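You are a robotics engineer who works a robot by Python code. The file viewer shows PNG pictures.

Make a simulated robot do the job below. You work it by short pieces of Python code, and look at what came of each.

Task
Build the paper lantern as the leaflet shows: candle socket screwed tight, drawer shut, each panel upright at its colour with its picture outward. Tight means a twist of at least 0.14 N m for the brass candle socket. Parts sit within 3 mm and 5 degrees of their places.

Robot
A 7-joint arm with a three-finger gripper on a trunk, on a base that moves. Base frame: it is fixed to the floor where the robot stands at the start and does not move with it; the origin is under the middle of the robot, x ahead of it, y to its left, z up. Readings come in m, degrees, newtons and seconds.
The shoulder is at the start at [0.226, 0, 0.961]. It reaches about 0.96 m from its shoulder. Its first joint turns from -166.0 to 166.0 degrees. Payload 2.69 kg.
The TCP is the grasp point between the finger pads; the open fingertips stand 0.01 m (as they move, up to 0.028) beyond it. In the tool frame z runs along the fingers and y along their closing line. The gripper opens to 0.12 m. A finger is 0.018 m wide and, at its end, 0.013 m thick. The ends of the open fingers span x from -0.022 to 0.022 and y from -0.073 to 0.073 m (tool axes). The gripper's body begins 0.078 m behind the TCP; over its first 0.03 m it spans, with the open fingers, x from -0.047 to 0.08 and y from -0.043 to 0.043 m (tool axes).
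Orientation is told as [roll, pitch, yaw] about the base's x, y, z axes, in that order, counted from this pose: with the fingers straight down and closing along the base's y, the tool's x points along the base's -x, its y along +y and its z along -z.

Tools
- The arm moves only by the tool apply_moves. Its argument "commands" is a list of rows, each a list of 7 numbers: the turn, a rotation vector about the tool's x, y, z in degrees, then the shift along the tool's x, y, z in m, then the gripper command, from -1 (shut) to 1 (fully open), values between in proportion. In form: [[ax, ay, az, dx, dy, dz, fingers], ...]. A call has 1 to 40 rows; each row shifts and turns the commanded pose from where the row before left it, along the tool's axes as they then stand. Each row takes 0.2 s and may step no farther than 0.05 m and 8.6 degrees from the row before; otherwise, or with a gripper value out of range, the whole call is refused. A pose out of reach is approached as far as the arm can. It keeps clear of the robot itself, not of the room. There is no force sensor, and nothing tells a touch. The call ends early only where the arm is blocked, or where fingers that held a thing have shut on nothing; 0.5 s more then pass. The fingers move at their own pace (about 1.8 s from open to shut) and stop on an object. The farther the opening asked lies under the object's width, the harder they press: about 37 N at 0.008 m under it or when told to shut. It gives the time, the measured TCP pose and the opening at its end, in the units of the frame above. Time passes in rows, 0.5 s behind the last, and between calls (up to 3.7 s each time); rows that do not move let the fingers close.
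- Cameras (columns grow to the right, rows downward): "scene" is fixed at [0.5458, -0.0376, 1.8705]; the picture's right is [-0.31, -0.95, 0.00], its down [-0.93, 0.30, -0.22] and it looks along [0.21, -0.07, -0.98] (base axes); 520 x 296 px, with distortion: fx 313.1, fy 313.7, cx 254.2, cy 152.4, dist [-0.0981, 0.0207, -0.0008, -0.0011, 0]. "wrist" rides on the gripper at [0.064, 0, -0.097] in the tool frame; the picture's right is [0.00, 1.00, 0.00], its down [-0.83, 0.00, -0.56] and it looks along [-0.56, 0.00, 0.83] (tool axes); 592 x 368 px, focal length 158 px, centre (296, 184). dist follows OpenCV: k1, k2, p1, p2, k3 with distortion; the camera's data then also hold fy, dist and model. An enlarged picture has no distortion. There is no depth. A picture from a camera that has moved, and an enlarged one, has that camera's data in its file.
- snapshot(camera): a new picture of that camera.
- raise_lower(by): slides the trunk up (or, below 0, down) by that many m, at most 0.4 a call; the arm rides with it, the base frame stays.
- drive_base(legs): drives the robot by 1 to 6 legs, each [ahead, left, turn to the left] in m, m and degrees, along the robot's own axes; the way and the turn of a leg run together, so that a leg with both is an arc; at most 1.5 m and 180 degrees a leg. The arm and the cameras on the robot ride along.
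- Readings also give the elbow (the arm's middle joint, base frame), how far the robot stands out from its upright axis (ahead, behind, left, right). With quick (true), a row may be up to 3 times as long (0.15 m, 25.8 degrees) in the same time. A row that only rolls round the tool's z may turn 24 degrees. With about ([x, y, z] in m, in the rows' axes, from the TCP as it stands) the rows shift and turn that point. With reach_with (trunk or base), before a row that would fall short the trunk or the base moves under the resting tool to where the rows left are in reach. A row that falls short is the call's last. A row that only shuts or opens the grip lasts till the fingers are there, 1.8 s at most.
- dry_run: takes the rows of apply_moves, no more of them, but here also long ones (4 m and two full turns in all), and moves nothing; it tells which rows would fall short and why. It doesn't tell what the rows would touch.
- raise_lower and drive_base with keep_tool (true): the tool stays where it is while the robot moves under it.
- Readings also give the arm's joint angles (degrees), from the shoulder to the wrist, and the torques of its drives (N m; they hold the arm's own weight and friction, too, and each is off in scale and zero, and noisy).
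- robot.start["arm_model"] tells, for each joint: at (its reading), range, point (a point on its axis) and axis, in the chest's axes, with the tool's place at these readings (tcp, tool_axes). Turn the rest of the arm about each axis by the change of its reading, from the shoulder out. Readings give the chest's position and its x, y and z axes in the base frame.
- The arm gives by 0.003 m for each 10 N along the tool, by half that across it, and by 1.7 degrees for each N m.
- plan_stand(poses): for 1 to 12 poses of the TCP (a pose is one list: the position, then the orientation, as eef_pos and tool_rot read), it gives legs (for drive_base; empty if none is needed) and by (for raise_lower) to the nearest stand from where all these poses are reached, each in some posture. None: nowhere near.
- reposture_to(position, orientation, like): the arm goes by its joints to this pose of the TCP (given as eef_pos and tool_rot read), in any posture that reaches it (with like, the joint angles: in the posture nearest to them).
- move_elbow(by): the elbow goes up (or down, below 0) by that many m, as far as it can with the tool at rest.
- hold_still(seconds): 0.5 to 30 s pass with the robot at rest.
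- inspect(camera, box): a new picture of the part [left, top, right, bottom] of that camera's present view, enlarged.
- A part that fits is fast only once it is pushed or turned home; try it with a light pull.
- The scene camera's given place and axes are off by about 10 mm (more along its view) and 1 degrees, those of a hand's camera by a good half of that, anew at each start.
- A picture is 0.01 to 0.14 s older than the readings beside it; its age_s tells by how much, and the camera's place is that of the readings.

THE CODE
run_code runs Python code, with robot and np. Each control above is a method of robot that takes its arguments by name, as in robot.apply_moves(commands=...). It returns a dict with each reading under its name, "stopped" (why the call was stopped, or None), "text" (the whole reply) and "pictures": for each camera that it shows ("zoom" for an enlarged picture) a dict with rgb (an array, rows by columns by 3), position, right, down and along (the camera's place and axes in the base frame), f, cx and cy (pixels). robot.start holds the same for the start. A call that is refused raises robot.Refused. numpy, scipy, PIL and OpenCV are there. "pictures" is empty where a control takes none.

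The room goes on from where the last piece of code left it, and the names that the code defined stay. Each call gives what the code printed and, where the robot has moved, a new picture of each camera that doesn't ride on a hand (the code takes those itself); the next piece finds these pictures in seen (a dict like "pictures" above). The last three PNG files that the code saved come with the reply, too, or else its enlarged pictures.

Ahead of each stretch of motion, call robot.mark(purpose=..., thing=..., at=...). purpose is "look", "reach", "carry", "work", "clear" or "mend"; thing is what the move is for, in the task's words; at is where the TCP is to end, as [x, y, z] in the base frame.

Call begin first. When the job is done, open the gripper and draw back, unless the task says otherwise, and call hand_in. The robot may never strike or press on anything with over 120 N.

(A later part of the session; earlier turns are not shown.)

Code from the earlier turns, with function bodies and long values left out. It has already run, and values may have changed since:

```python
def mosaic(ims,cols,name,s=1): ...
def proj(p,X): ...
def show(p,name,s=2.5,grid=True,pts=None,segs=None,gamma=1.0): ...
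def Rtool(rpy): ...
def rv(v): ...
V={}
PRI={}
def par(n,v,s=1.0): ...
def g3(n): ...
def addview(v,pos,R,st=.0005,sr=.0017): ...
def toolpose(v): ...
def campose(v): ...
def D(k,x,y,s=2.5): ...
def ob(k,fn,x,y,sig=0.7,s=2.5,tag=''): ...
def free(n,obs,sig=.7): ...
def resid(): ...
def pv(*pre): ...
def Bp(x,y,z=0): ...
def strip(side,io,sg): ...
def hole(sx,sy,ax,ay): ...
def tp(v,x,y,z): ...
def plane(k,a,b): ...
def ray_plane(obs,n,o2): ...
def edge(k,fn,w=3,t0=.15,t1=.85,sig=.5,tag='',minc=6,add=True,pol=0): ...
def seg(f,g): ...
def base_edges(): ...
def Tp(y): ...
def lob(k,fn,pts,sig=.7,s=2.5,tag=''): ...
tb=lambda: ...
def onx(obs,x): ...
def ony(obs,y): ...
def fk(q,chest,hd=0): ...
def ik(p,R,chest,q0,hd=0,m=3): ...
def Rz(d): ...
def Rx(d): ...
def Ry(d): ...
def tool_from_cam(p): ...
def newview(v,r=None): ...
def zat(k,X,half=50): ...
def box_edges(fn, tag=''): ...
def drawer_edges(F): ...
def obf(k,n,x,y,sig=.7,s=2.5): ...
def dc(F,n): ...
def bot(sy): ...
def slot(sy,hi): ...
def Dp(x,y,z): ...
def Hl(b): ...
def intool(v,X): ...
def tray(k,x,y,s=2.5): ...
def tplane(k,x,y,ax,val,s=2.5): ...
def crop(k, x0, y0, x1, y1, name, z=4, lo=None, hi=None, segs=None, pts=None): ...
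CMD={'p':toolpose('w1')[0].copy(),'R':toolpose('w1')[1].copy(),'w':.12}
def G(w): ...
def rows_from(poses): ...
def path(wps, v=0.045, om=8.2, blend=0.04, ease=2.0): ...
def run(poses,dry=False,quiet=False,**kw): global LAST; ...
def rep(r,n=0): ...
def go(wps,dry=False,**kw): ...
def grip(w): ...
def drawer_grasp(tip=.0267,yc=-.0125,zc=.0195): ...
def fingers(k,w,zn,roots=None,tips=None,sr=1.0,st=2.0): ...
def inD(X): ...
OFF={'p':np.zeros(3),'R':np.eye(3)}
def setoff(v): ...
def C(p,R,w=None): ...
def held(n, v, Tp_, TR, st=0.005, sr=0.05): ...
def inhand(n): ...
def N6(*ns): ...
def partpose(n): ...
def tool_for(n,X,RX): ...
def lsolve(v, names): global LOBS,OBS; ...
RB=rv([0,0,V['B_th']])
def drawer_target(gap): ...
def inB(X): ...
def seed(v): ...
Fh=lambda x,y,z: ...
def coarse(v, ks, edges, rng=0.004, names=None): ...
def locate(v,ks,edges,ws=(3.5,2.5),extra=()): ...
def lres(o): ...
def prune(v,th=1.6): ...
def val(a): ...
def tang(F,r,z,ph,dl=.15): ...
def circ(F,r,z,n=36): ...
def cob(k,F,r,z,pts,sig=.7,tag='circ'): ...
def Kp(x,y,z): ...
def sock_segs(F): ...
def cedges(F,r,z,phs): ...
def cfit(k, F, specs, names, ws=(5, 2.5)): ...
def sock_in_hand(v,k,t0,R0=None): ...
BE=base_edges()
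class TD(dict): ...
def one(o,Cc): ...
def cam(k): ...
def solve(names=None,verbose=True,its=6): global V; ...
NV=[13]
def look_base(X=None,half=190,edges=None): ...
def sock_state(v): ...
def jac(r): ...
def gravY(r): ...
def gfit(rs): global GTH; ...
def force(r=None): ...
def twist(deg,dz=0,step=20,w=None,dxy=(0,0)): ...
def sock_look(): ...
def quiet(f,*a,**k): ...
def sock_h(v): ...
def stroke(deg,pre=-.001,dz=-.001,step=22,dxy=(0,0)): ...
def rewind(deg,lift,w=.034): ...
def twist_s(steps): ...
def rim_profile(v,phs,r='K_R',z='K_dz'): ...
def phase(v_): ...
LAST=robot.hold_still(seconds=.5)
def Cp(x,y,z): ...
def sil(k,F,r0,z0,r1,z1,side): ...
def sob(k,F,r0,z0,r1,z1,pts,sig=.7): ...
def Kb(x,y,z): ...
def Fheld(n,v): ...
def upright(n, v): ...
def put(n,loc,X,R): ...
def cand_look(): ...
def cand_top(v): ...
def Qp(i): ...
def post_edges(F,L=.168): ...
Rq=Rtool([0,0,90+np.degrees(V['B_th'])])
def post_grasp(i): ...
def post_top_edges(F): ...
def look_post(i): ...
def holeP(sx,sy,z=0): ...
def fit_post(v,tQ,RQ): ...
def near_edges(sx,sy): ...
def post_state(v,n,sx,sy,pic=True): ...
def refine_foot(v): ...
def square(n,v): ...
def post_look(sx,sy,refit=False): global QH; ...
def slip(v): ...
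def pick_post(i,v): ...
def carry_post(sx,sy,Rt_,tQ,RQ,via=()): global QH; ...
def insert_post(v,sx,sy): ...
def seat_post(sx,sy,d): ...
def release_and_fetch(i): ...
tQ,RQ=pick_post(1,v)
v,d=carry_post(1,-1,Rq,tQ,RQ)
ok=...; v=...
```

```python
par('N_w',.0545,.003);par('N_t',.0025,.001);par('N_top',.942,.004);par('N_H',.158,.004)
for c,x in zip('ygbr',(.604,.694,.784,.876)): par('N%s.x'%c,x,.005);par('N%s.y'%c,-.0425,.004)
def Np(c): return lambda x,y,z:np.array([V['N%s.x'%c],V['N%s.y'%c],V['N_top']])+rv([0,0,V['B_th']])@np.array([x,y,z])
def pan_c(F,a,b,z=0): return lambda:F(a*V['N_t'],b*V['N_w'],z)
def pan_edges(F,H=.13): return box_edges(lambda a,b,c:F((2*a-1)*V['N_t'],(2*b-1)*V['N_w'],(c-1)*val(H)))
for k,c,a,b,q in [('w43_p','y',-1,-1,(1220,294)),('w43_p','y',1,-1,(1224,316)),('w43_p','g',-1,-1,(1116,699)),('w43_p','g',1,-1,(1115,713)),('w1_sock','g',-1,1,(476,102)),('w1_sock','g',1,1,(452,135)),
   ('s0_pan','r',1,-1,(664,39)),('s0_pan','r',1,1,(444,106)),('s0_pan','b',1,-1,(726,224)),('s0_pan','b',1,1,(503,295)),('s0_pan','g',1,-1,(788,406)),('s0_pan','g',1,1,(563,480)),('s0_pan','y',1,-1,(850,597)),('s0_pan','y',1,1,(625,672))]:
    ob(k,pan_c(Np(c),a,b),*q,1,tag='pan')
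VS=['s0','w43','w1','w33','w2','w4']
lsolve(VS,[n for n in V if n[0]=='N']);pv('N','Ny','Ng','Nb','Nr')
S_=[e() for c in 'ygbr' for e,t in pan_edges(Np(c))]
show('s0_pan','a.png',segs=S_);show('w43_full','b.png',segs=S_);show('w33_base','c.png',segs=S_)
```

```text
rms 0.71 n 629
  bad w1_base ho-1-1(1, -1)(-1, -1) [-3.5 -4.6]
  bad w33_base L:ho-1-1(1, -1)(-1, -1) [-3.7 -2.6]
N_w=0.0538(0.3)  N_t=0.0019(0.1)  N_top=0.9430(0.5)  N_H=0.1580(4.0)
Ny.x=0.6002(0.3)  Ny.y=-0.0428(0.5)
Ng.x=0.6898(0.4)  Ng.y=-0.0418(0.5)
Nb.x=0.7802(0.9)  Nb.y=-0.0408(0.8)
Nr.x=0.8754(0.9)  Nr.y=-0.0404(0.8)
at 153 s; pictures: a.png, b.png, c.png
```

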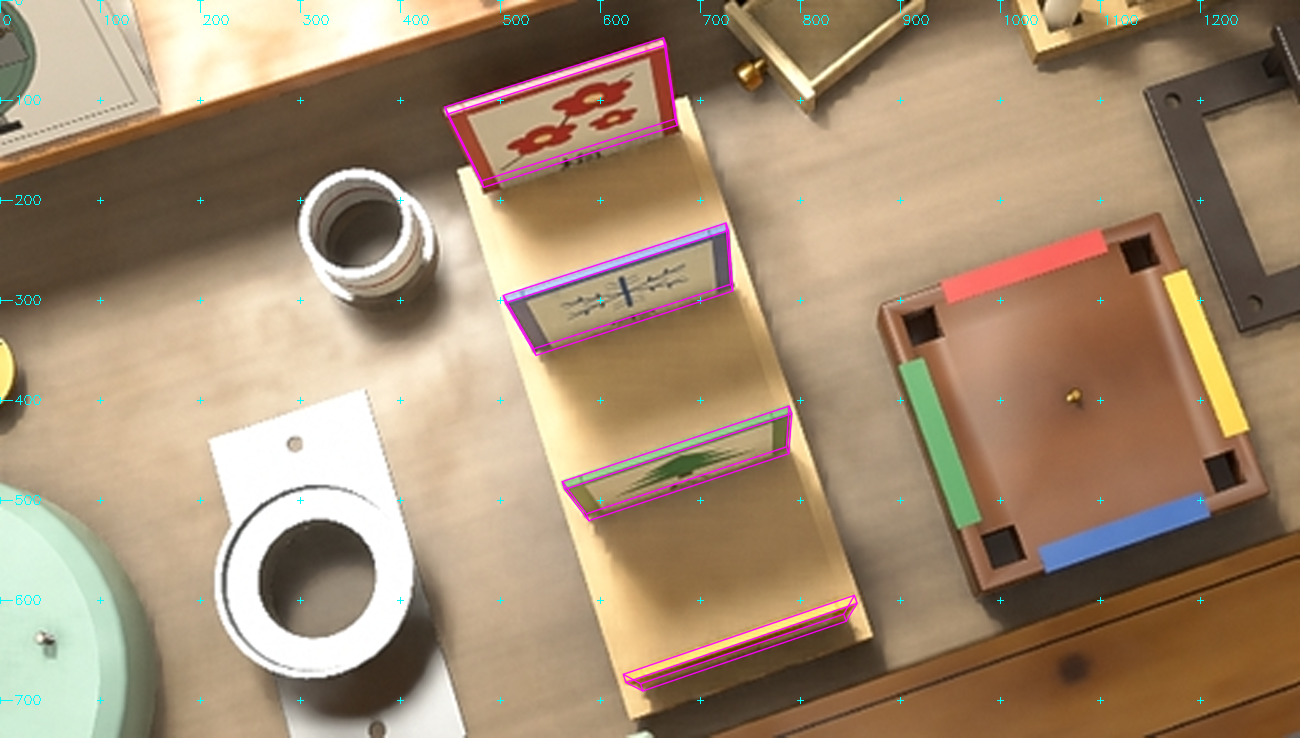

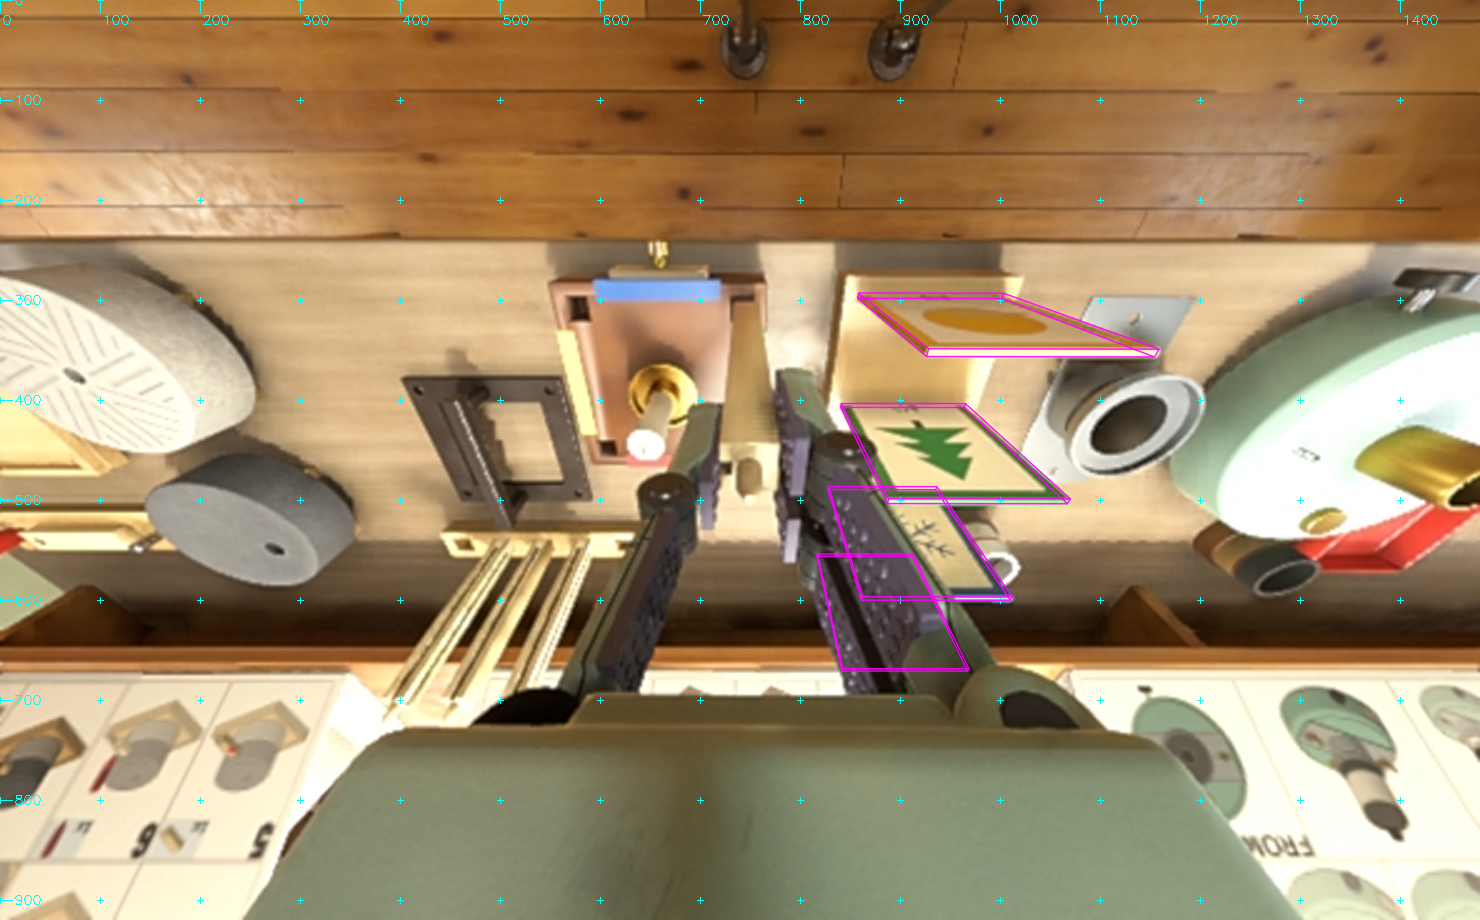

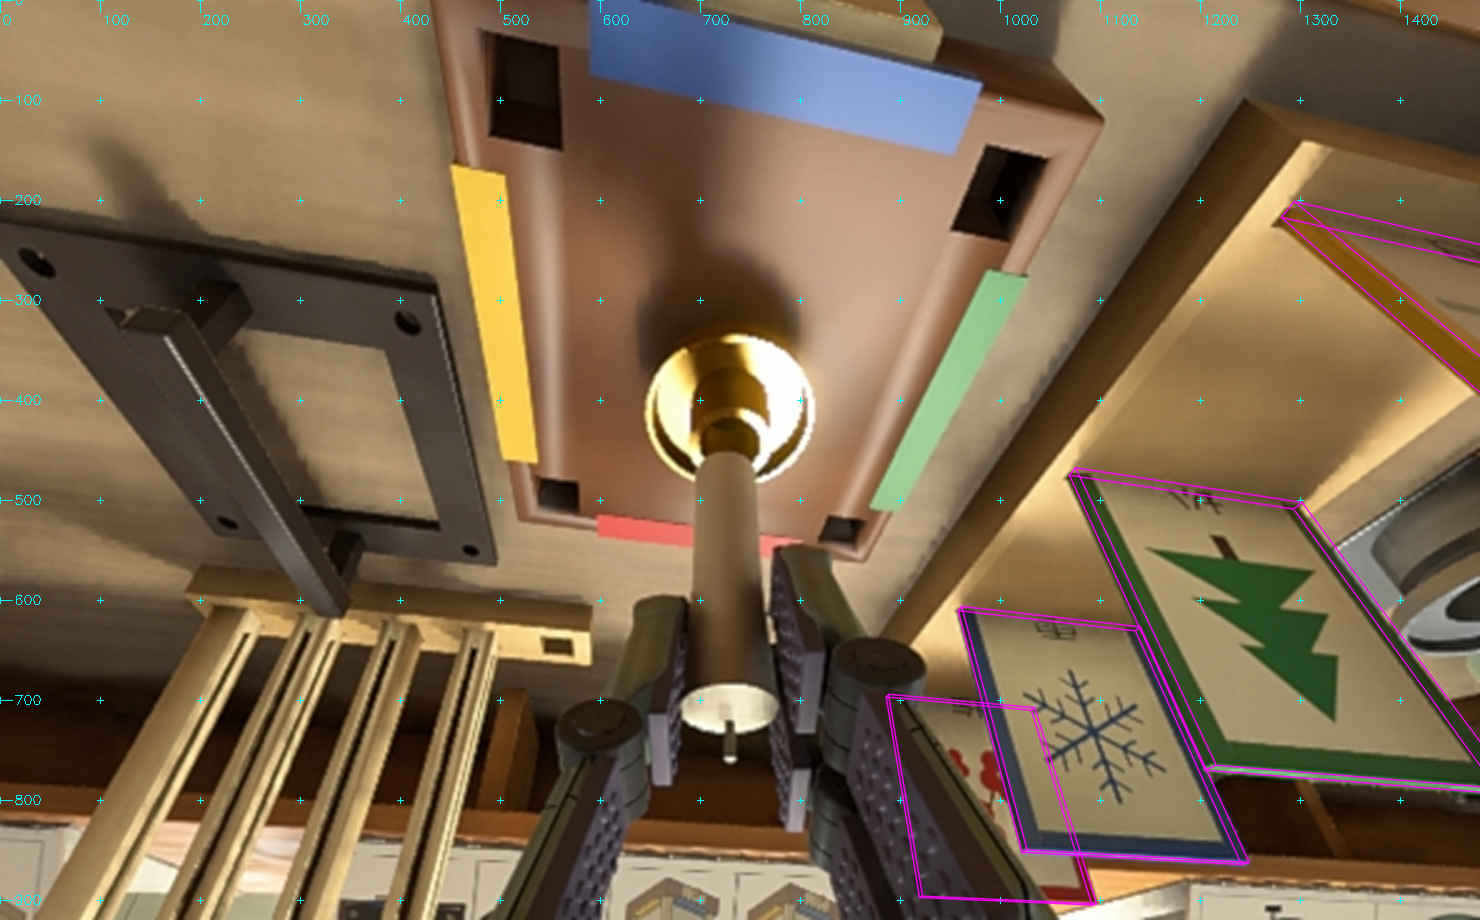

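```python
def Ryaw(a): return Rtool([0,0,a+np.degrees(V['B_th'])])
ch=np.array(LAST['chest position']);qn=np.array(LAST['joint angles'])
for nm,p,a in [('y',Np('y')(0,0,.003),90),('y up',Np('y')(0,0,.06),90),('y up2',Np('y')(0,0,.22),90),('b',Np('b')(0,0,.003),90),('g',Np('g')(0,0,.003),270),('r',Np('r')(0,0,.003),270),('r up',Np('r')(-.05,0,.22),250),
   ('Y',Bp(0,-.06,.343),180),('B',Bp(-.06,0,.343),90),('G',Bp(0,.06,.343),180),('R',Bp(.06,0,.343),90)]:
    q0=qn.copy();q0[6]=np.clip(100-a,-160,160);q,e=ik(p,Ryaw(a),ch,q0,m=.5);print(nm,p.round(3),q.round(0),round(e,1),fk(q,ch)[2][3].round(2))
def dry(wps): print(robot.dry_run(commands=rows_from([(np.array(p,float),R,.02) for p,R in wps]))['text'])
up_=(CMD['p']+[0,0,.08],CMD['R'])
dry([up_,(Np('y')(0,0,.11),Ryaw(90)),(Np('y')(0,0,.003),Ryaw(90)),(Np('y')(0,0,.22),Ryaw(90)),(Bp(0,-.06,.345),Ryaw(180))])
dry([up_,(Bp(.06,0,.345),Ryaw(90))])
```

```text
y [ 0.6   -0.043  0.946] [-77. 107.  57. 146.  51.  94.  14.] 24.2 [0.51 0.29 1.15]
y up [ 0.6   -0.043  1.003] [-79. 108.  46. 145.  44.  98.  13.] 0.0 [0.49 0.29 1.16]
y up2 [ 0.6   -0.043  1.163] [-77. 119.  33. 121.  31. 112.  17.] 0.0 [0.49 0.26 1.23]
b [ 0.78  -0.041  0.946] [-63. 105.  73. 123.  68.  95.  26.] 0.0 [0.59 0.26 1.14]
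g [ 0.69  -0.042  0.946] [ -74.  110.   67.  138.   60.   90. -159.] 0.0 [0.53 0.28 1.17]
r [ 0.875 -0.04   0.946] [ -54.  107.   81.  105.   71.   94. -144.] 0.0 [0.63 0.23 1.14]
r up [ 0.825 -0.041  1.163] [ -54.  121.   61.   90.   56.  114. -123.] 0.0 [0.61 0.19 1.23]
Y [ 0.67  -0.302  1.168] [ -14.  121.   56.   97.   52.  114. -101.] 0.0 [0.7  0.02 1.23]
B [ 0.609 -0.243  1.168] [-24. 120.  46. 109.  43. 114. -19.] 0.0 [0.69 0.07 1.24]
G [ 0.669 -0.182  1.168] [-39. 120.  47. 108.  44. 114. -92.] 0.0 [0.65 0.14 1.24]
R [ 0.729 -0.242  1.168] [-26. 121.  57.  95.  52. 114.   2.] 0.0 [0.69 0.08 1.23]
would fall short: row 3 (row 3: joint 4 at its end (1 is at the shoulder); short by 0.039 m and 0.0 degrees; another posture of the arm reaches the last pose; with reach_with the robot looks for a place from which the rows are in reach)
every row is in reach
at 153 s; pictures: scene
```

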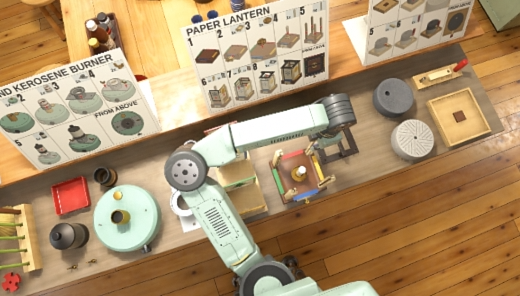

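```python
for dx,dy in[(-.055,0),(-.03,-.10),(-.04,-.06)]:
  print(dx,dy)
  for nm,p,a in [('y',Np('y')(0,0,.003),90),('r',Np('r')(0,0,.003),270),('g',Np('g')(0,0,.003),270),('r up',Np('r')(-.05,0,.22),250),
   ('Y',Bp(0,-.06,.343),180),('R',Bp(.06,0,.343),90),('frame',np.array([.752,-.418,.845]),0)]:
    c2=ch+[dx,dy,0];q0=qn.copy();q0[6]=np.clip(100-a,-160,160);q,e=ik(p,Ryaw(a),c2,q0,m=.5);print(' ',nm,q.round(0),round(e,1),fk(q,c2)[2][3].round(2))
dry([up_,(Bp(.06+.055,0,.345),Ryaw(90)),(Bp(.055,-.06,.345),Ryaw(180))])
dry([up_,(Np('y')(.055,0,.11),Ryaw(90)),(Np('y')(.055,0,-.003),Ryaw(90))])
```

```text
-0.055 0
  y [-74. 105.  62. 144.  59.  94.  15.] 0.0 [0.47 0.29 1.14]
  r [ -47.  107.   84.   93.   73.   95. -138.] 0.0 [0.61 0.2  1.14]
  g [ -68.  108.   72.  129.   65.   92. -155.] 0.0 [0.51 0.27 1.16]
  r up [ -47.  122.   68.   79.   60.  114. -116.] 0.0 [0.58 0.17 1.23]
  Y [-15. 122.  61.  90.  55. 114. -91.] 0.0 [0.64 0.02 1.24]
  R [-24. 122.  63.  87.  56. 114.  12.] 0.0 [0.63 0.06 1.24]
  frame [-1. 99. 92. 89. 81. 88. 91.] 0.0 [ 0.71 -0.06  1.09]
-0.03 -0.1
  y [-99. 104.  61. 145.  58.  94.  39.] 0.0 [0.35 0.22 1.14]
  r [ -61.  106.   82.   97.   73.   95. -129.] 0.0 [0.57 0.15 1.14]
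  g [ -86.  106.   70.  131.   65.   93. -140.] 0.0 [0.43 0.21 1.15]
  r up [ -61.  121.   66.   83.   59.  114. -106.] 0.0 [0.55 0.12 1.23]
  Y [-34. 121.  52. 103.  48. 114. -89.] 0.0 [0.64 0.02 1.23]
  R [-44. 121.  55.  98.  51. 114.  16.] 0.0 [0.61 0.06 1.23]
  frame [-17.  99.  90. 108.  81.  87.  88.] 0.0 [ 0.72 -0.06  1.09]
-0.04 -0.06
  y [-89. 104.  61. 145.  58.  94.  29.] 0.0 [0.4  0.25 1.14]
  r [ -56.  106.   83.   96.   73.   95. -133.] 0.0 [0.59 0.17 1.14]
  g [ -79.  107.   71.  131.   64.   93. -147.] 0.0 [0.46 0.24 1.15]
  r up [ -56.  121.   66.   82.   59.  114. -110.] 0.0 [0.56 0.14 1.23]
  Y [-26. 121.  55.  98.  51. 114. -91.] 0.0 [0.64 0.02 1.23]
  R [-36. 121.  58.  94.  53. 114.  14.] 0.0 [0.62 0.06 1.23]
  frame [-11.  99.  91. 101.  81.  88.  89.] 0.0 [ 0.72 -0.06  1.09]
every row is in reach
every row is in reach
at 153 s; pictures: scene
```

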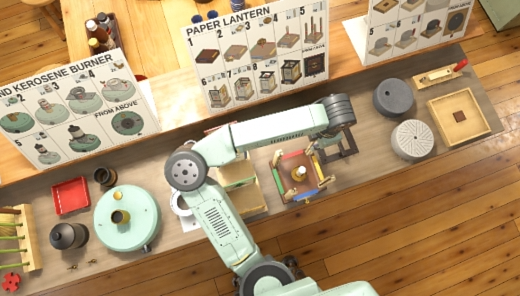

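```python
robot.mark(purpose='clear',thing='post',at=(CMD['p']+[0,0,.085]).tolist())
grip(.031)
go([(CMD['p']+[0,0,.085],None,.031)],v=.04)
robot.mark(purpose='reach',thing='yellow panel',at=Np('y')(0,0,.003).tolist())
LAST=robot.drive_base(legs=[[-.06,0,0]]);print(LAST['text'])
CMD['p']=np.array(LAST['eef_pos']);CMD['R']=Rtool(LAST['tool_rot']);OFF['p']=np.zeros(3);OFF['R']=np.eye(3)
BS=[(e,t) for e,t in BE if t.startswith('st')]
v=look_base(Bp(0,0,.07),150,BS)
CMD['p'],CMD['R']=[a.copy() for a in toolpose(v)];setoff(v)
par('U_z',.1602,.0003)
for sx in(-1,1):
    for sy in(-1,1): par('U%d%d.x'%(sx,sy),0,.001);par('U%d%d.y'%(sx,sy),0,.001)
def Up(sx,sy): return lambda x,y,z:Bp(sx*V['B_hp']+V['U%d%d.x'%(sx,sy)]+x,sy*V['B_hp']+V['U%d%d.y'%(sx,sy)]+y,V['U_z']+z)
CORN=[(-1,-1),(1,-1),(1,1),(-1,1)]
def top_sq(F): return [(e,t) for e,t in post_edges(F) if t in('x01','x11','y01','y11')]
S_=[e() for c in CORN for e,t in top_sq(Up(*c))]
show(v+'_base','a.png',segs=S_+[e() for e,t in BS]);zat('s70_top',Bp(0,0,.13),52);show('s70_top','b.png',segs=S_);VU=v
for c in CORN: zat(v+'_u%d%d'%c,Up(*c)(0,0,0),49)
def tops_pic(v,cs,name='c.png',extra=[]):
    ims=[]
    for c in cs:
        k=v+'_u%d%d'%c;q=(proj(cam(k),Up(*c)(0,0,0))*2.5).astype(int);ims.append(crop(k,q[0]-280,q[1]-220,q[0]+280,q[1]+220,None,1.25,segs=[e() for e,t in top_sq(Up(*c))]+extra))
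    mosaic(ims,2,name)
tops_pic(v,CORN)
```

```text
rows 1 t 153.2 eef [0.7292, -0.3005, 0.979] [-0.4, -0.4, 90.1] err mm [ 0.3 -0.4 -0.3] deg [ 0.02 -0.1  -0.51] open 0.0312
   q [-21.1, 112.4, 76.0, 112.1, 64.5, 94.1, -4.6] tau [1.04, 15.59, -9.81, -4.3, -0.13, 0.05, -0.14] elbow [0.7217, 0.0563, 1.1752] chest z 1.0325
rows 5 t 154.8 eef [0.7278, -0.3029, 1.0644] [-0.4, -0.4, 90.1] err mm [-1.1 -2.8  0.1] deg [ 0.02 -0.1  -0.51] open 0.0312
   q [-20.1, 118.0, 69.2, 103.7, 57.8, 101.5, -2.0] tau [0.58, 15.04, -9.11, -4.28, -0.03, -0.03, -0.12] elbow [0.7084, 0.0439, 1.2106] chest z 1.0326
t: 156.0
eef_pos: [0.6671, -0.3016, 1.0645]
tool_rot: [-0.3, -0.4, 90.1]
opening: 0.0312
joint angles: [-20.1, 117.9, 69.2, 103.6, 57.6, 101.6, -1.9]
joint torques: [0.75, 14.5, -9.01, -4.15, -0.02, 0.03, -0.13]
elbow: [0.6483, 0.0469, 1.2128]
trunk travel left (down, up): [-0.608, 0.005]
robot x, y, heading: [0.1216, -0.028, 0.0]
stands out: [0.617, 0.306, 0.306, 0.36]
chest position: [0.2443, -0.0301, 1.0308]
chest axes: [[1.0, 0.0015, 0.0006], [-0.0015, 1.0, 0.0], [-0.0006, 0.0, 1.0]]
rms 0.98 n 18
edges 10 kept 9
true-cmd [ 0.48  0.05 -0.35] [0.06 0.01 0.08]
true-cmd [0. 0. 0.] [0. 0. 0.]
at 156 s; pictures: scene, a.png, b.png, c.png
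```

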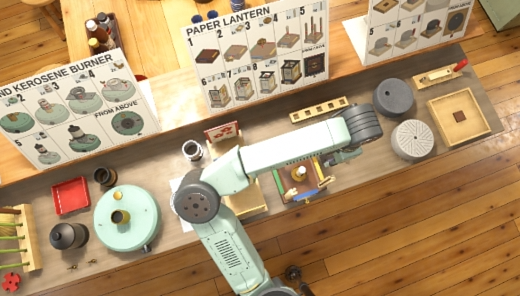

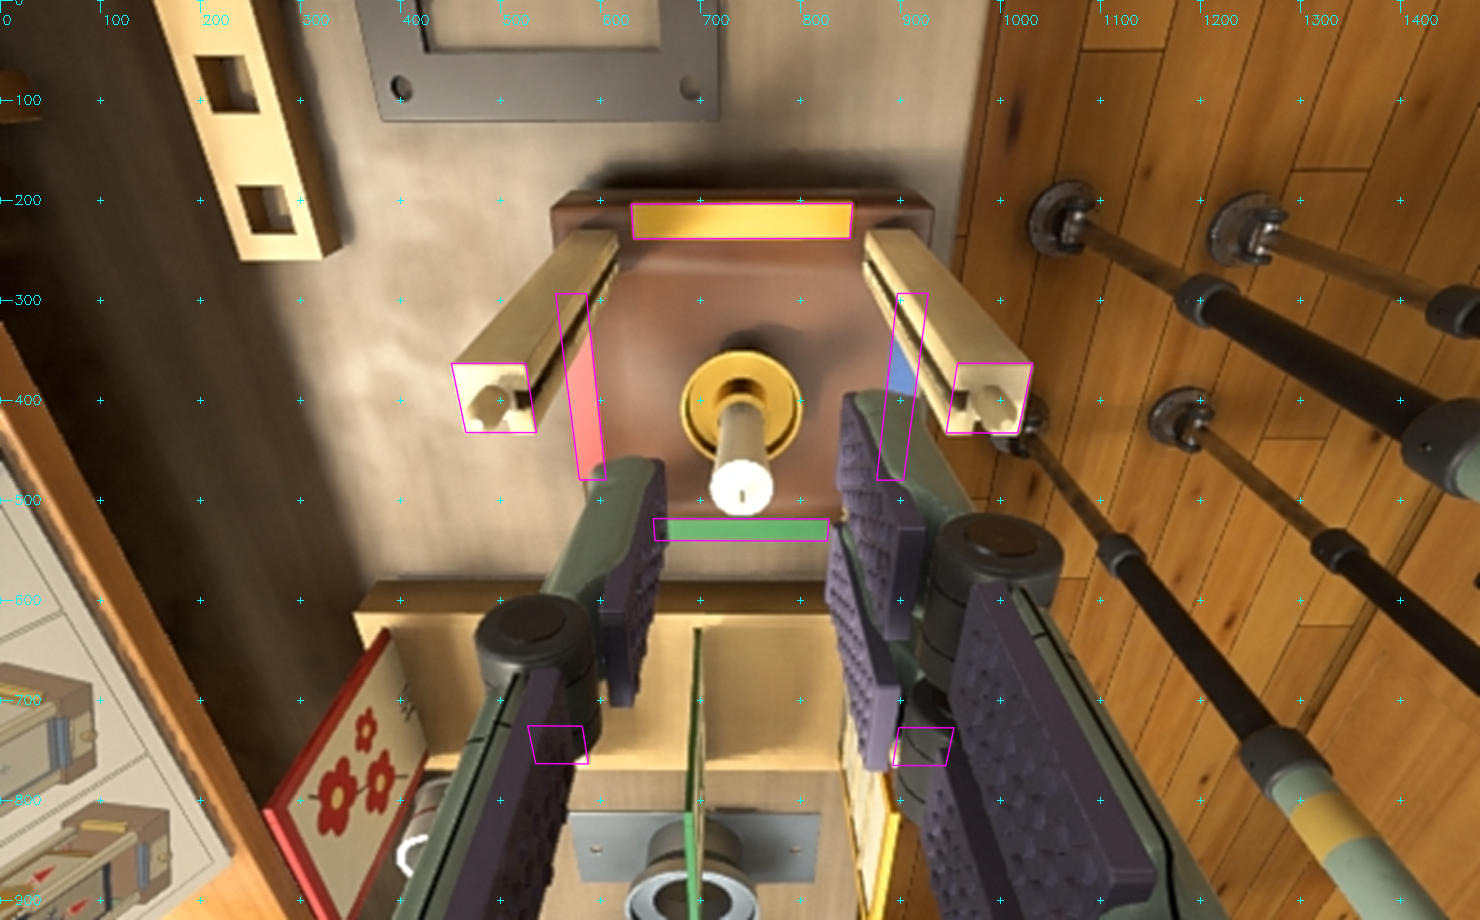

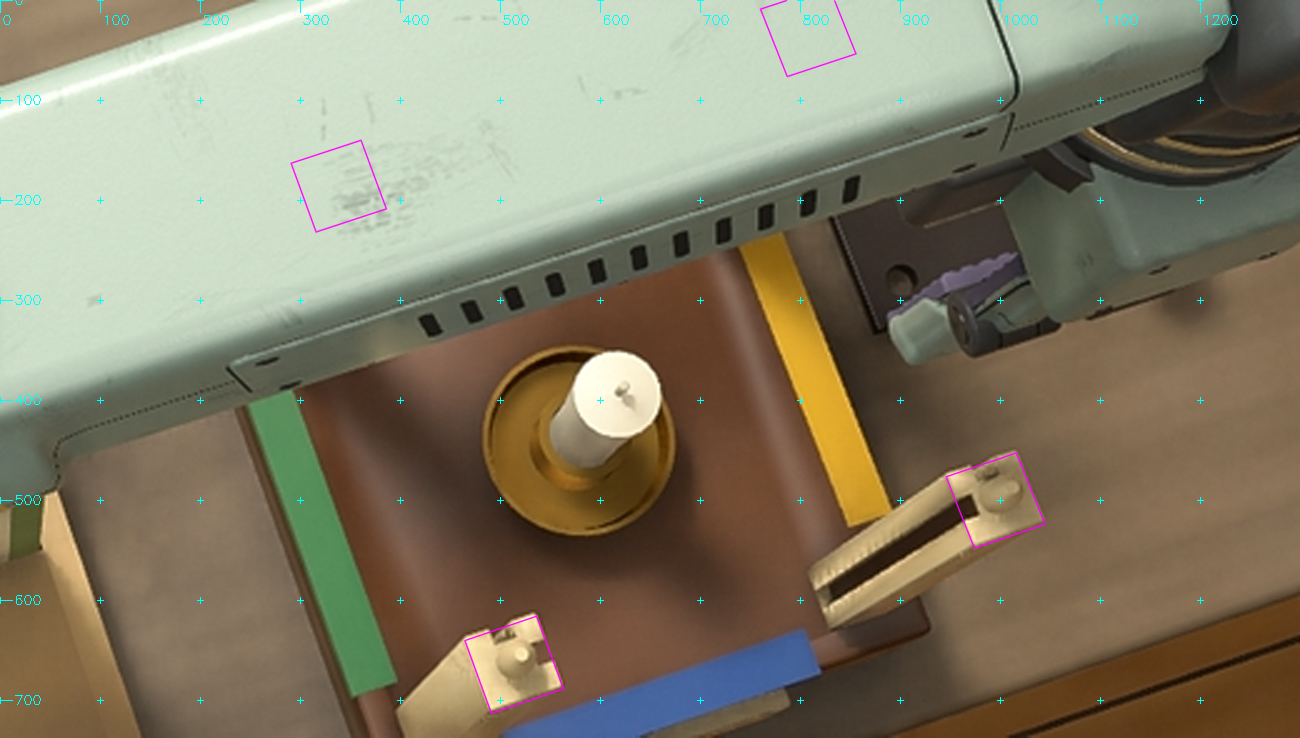

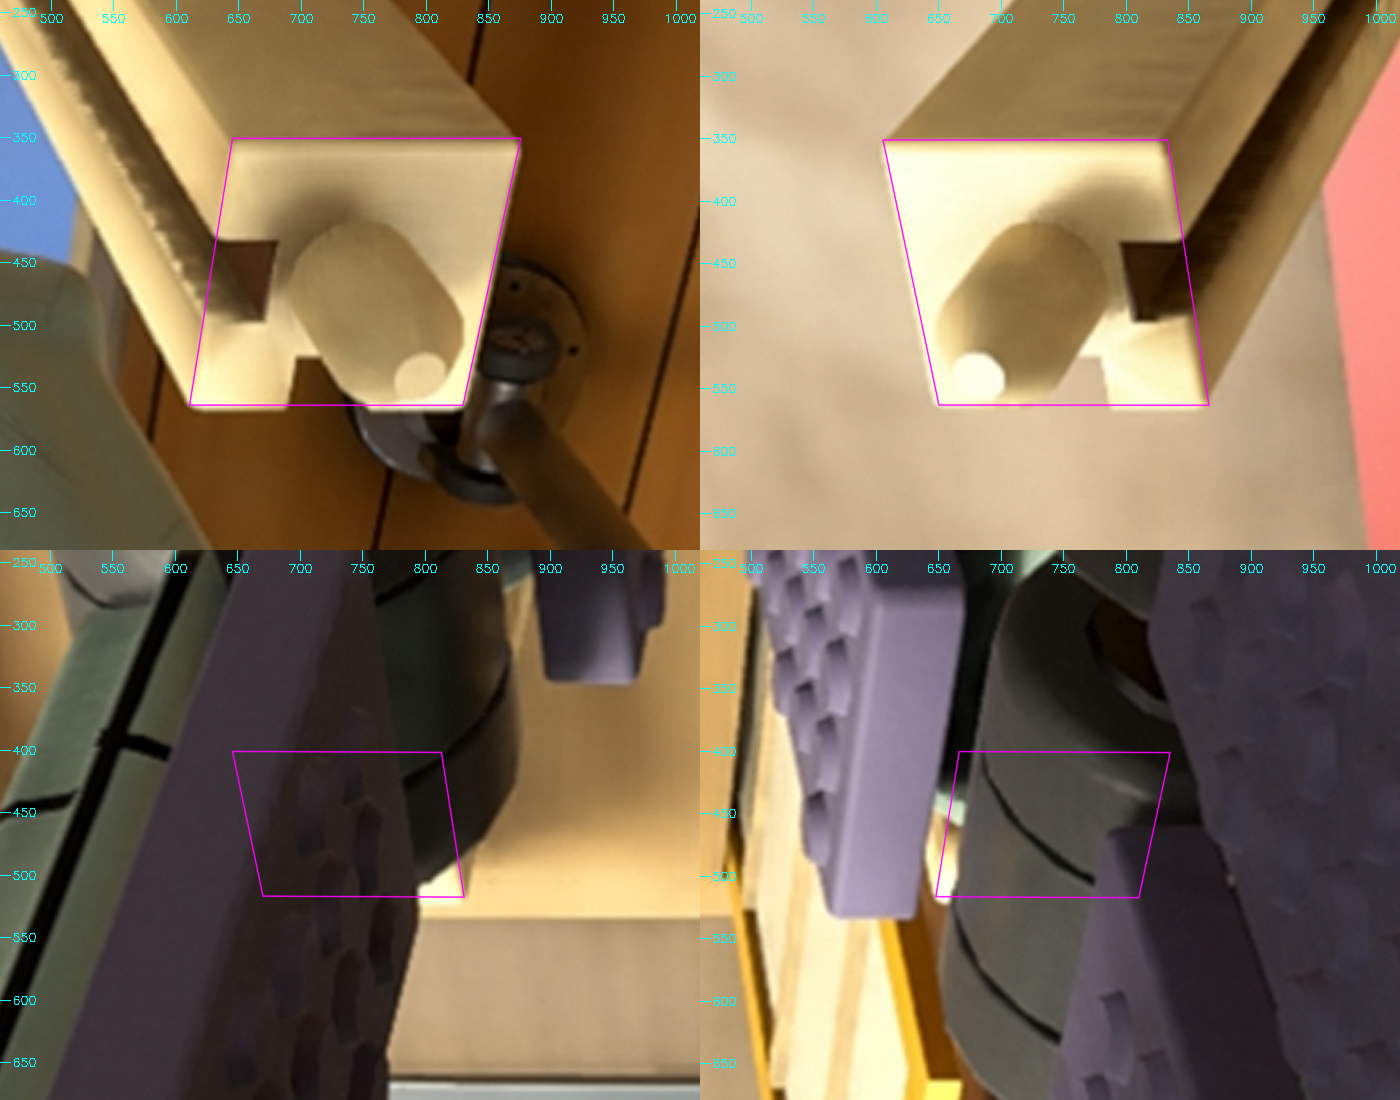

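```python
par('Q_h',.009,.00005)
def pan_grasp(c): return Np(c)(0,0,.002)
def pan_top_edges(F,cs):
    E=dict((t,e) for e,t in pan_edges(F,.06));b='1' if cs>0 else '0'
    def part(a): return lambda:(F(a*V['N_t'],cs*V['N_w'],0),F(a*V['N_t'],cs*.0,0))
    return [(part(-1),'l'),(part(1),'r'),(E['x%s1'%b],'end')]
def look_panel(c):
    NV[0]+=1;v='w%d'%NV[0];quiet(newview,v);k=v+'_p';R=toolpose(v)[1];cs=1 if R[1,0]>0 else -1
    zat(k,Np(c)(0,cs*.018,-.01),110)
    for a in'xy': PRI[v+'t.'+a]=(0,.0015)
    quiet(locate,v,[k],pan_top_edges(Np(c),cs));setoff(v);print('panel top in tool',intool(v,Np(c)(0,0,0))*1000)
    show(k,'a.png',s=2.5,segs=[e() for e,t in pan_edges(Np(c))],gamma=.9);return v
g=pan_grasp('y');R90=Ryaw(90)
go([(g+[0,-.02,.115],R90,.024),(g+[0,0,.065],R90,.024),(g,R90,.024)],blend=[.04,.015],v=.04,ease=3)
v=look_panel('y')
zat('s71_top',Bp(0,0,.15),56);show('s71_top','b.png',segs=S_)
```

```text
rows 13 t 159.4 eef [0.5999, -0.0449, 0.9431] [0.1, 0.0, 90.6] err mm [-0.3 -2.1 -1.9] deg [-0.    0.1   0.11] open 0.0243
   q [-71.4, 100.6, 61.8, 142.8, 60.9, 97.6, 13.5] tau [0.88, 12.4, -7.08, -4.84, -0.01, -0.06, -0.1] elbow [0.4837, 0.2957, 1.1147] chest z 1.0308
true-cmd [ 0.57 -0.49 -2.32] [-0.05  0.04  0.21]
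panel top in tool [-0.4958  0.568  -0.317 ]
at 159 s; pictures: scene, a.png, b.png
```

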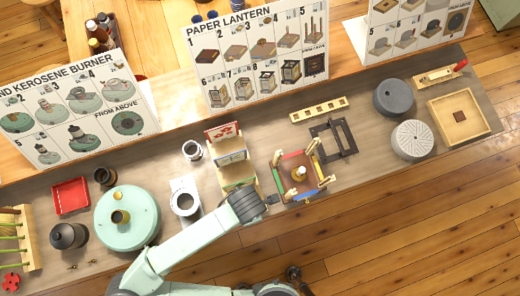

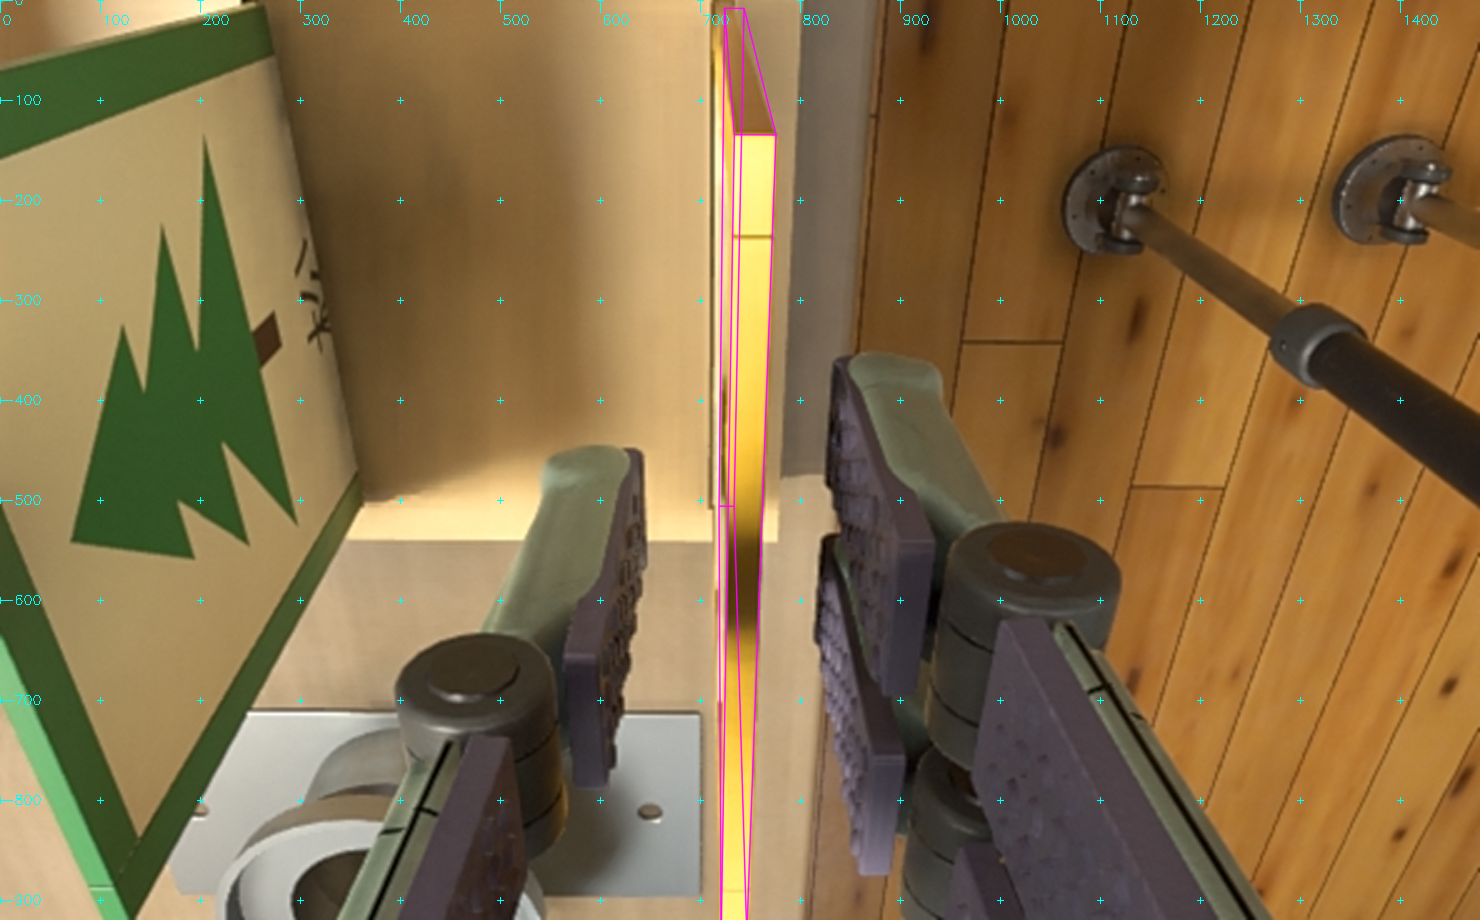

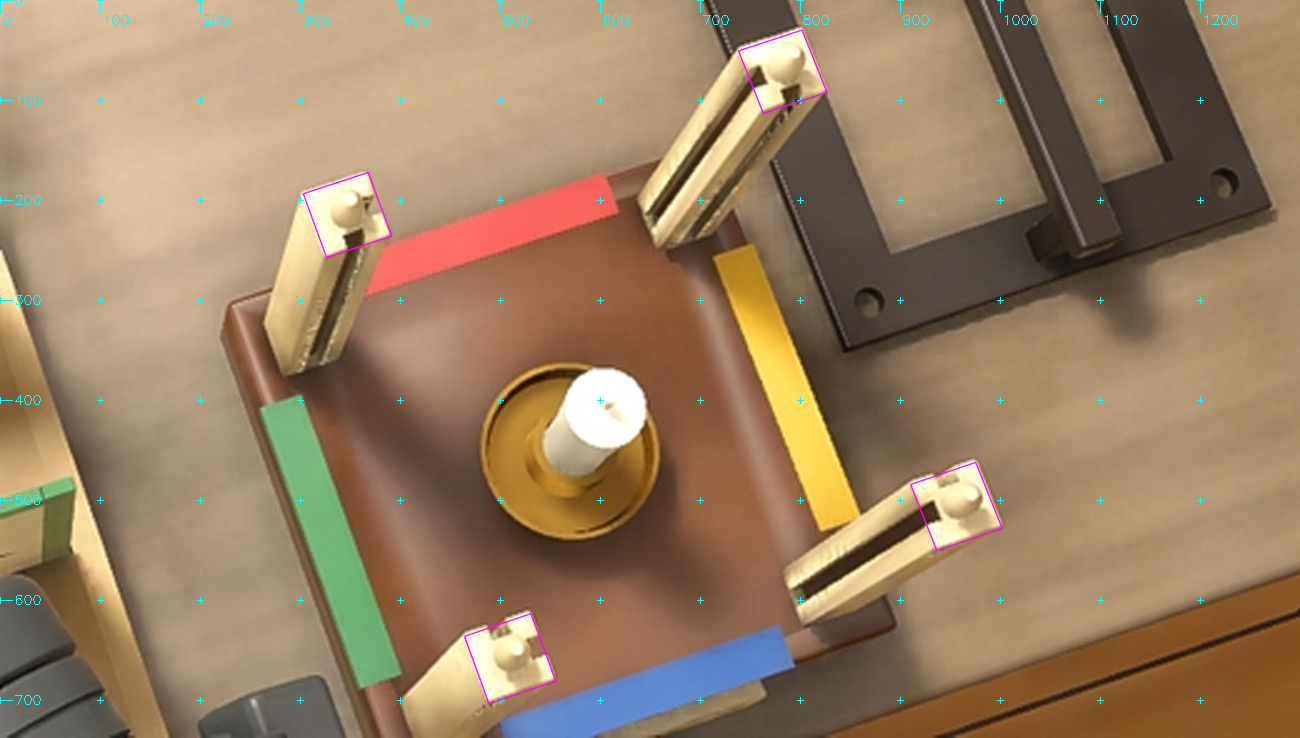

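```python
par('N_t',.002,.00005);par('N_H',.159,.001)
def pick_panel(c,v):
    p,R=toolpose(v);t=intool(v,Np(c)(0,0,0))
    grip(0);t[1]=0;return t,R.T@RB
SIDE={'y':(0,-1),'b':(-1,0),'g':(0,1),'r':(1,0)}
def sideP(c,z): return Bp(SIDE[c][0]*V['B_hp'],SIDE[c][1]*V['B_hp'],z)
def carry_panel(c,tN,RN,Rt_,via=None,dry=False):
    pp=sideP(c,V['U_z']+.015+V['N_H'])-Rt_@tN
    robot.mark(purpose='carry',thing={'y':'yellow','b':'blue','g':'green','r':'red'}[c]+' panel',at=(pp-[0,0,.175]).tolist())
    p0=CMD['p'].copy();zt=pp[2]+.011-OFF['p'][2];OFF['p']=np.array([0,-.0005,-.001]);OFF['R']=np.eye(3);zt=pp[2]+.011+.001
    w=[(np.array([p0[0],p0[1],zt]),None,None)]+[(np.array([*q,zt]),R,None) for q,R in(via or [])]+[C(pp+[0,0,.011],Rt_),C(pp,Rt_)]
    return go(w,dry,blend=[.035]*(len(w)-2)+[.008],v=.04,ease=3)
tN,RN=pick_panel('y',v);print(tN)
assert .002<LAST['opening']<.006
carry_panel('y',tN,RN,Ryaw(180))
v=look_base(Bp(0,0,.05),150,BS)
Fn=held('n'+v,v,tN,RN,[.001,.0005,.0005],.01)
k=v+'_near';zat(k,Up(1,-1)(-.012,0,.0),55);show(k,'b.png',gamma=.9)
show(v+'_full','a.png',segs=S_+[e() for e,t in BS]+[e() for e,t in pan_edges(Fn,'N_H')])
zat('s72_top',sideP('y',.2),50);show('s72_top','c.png',segs=S_)
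```

```text
rows 1 t 160.6 eef [0.6, -0.0449, 0.9431] [0.1, 0.0, 90.5] err mm [-0.2 -2.1 -1.9] deg [-0.    0.1   0.01] open 0.0043
   q [-71.4, 100.6, 61.8, 142.8, 61.0, 97.6, 13.5] tau [0.72, 12.03, -7.38, -4.07, -0.07, 0.03, -0.12] elbow [0.4837, 0.2957, 1.1147] chest z 1.0308
[-0.0005  0.     -0.0003]
rows 20 t 165.1 eef [0.6716, -0.2998, 1.1607] [0.0, 0.2, -179.8] err mm [1.5 1.8 1.1] deg [ 0.   -0.2  -0.29] open 0.0043
   q [-16.6, 123.3, 63.7, 89.8, 54.0, 111.8, -88.4] tau [0.89, 15.27, -7.97, -4.64, -0.08, -0.05, -0.07] elbow [0.6351, 0.0254, 1.2431] chest z 1.0309
rms 0.37 n 24
edges 13 kept 12
true-cmd [0.98 0.35 0.17] [-0.03 -0.11 -0.19]
at 165 s; pictures: scene, b.png, a.png, c.png
```

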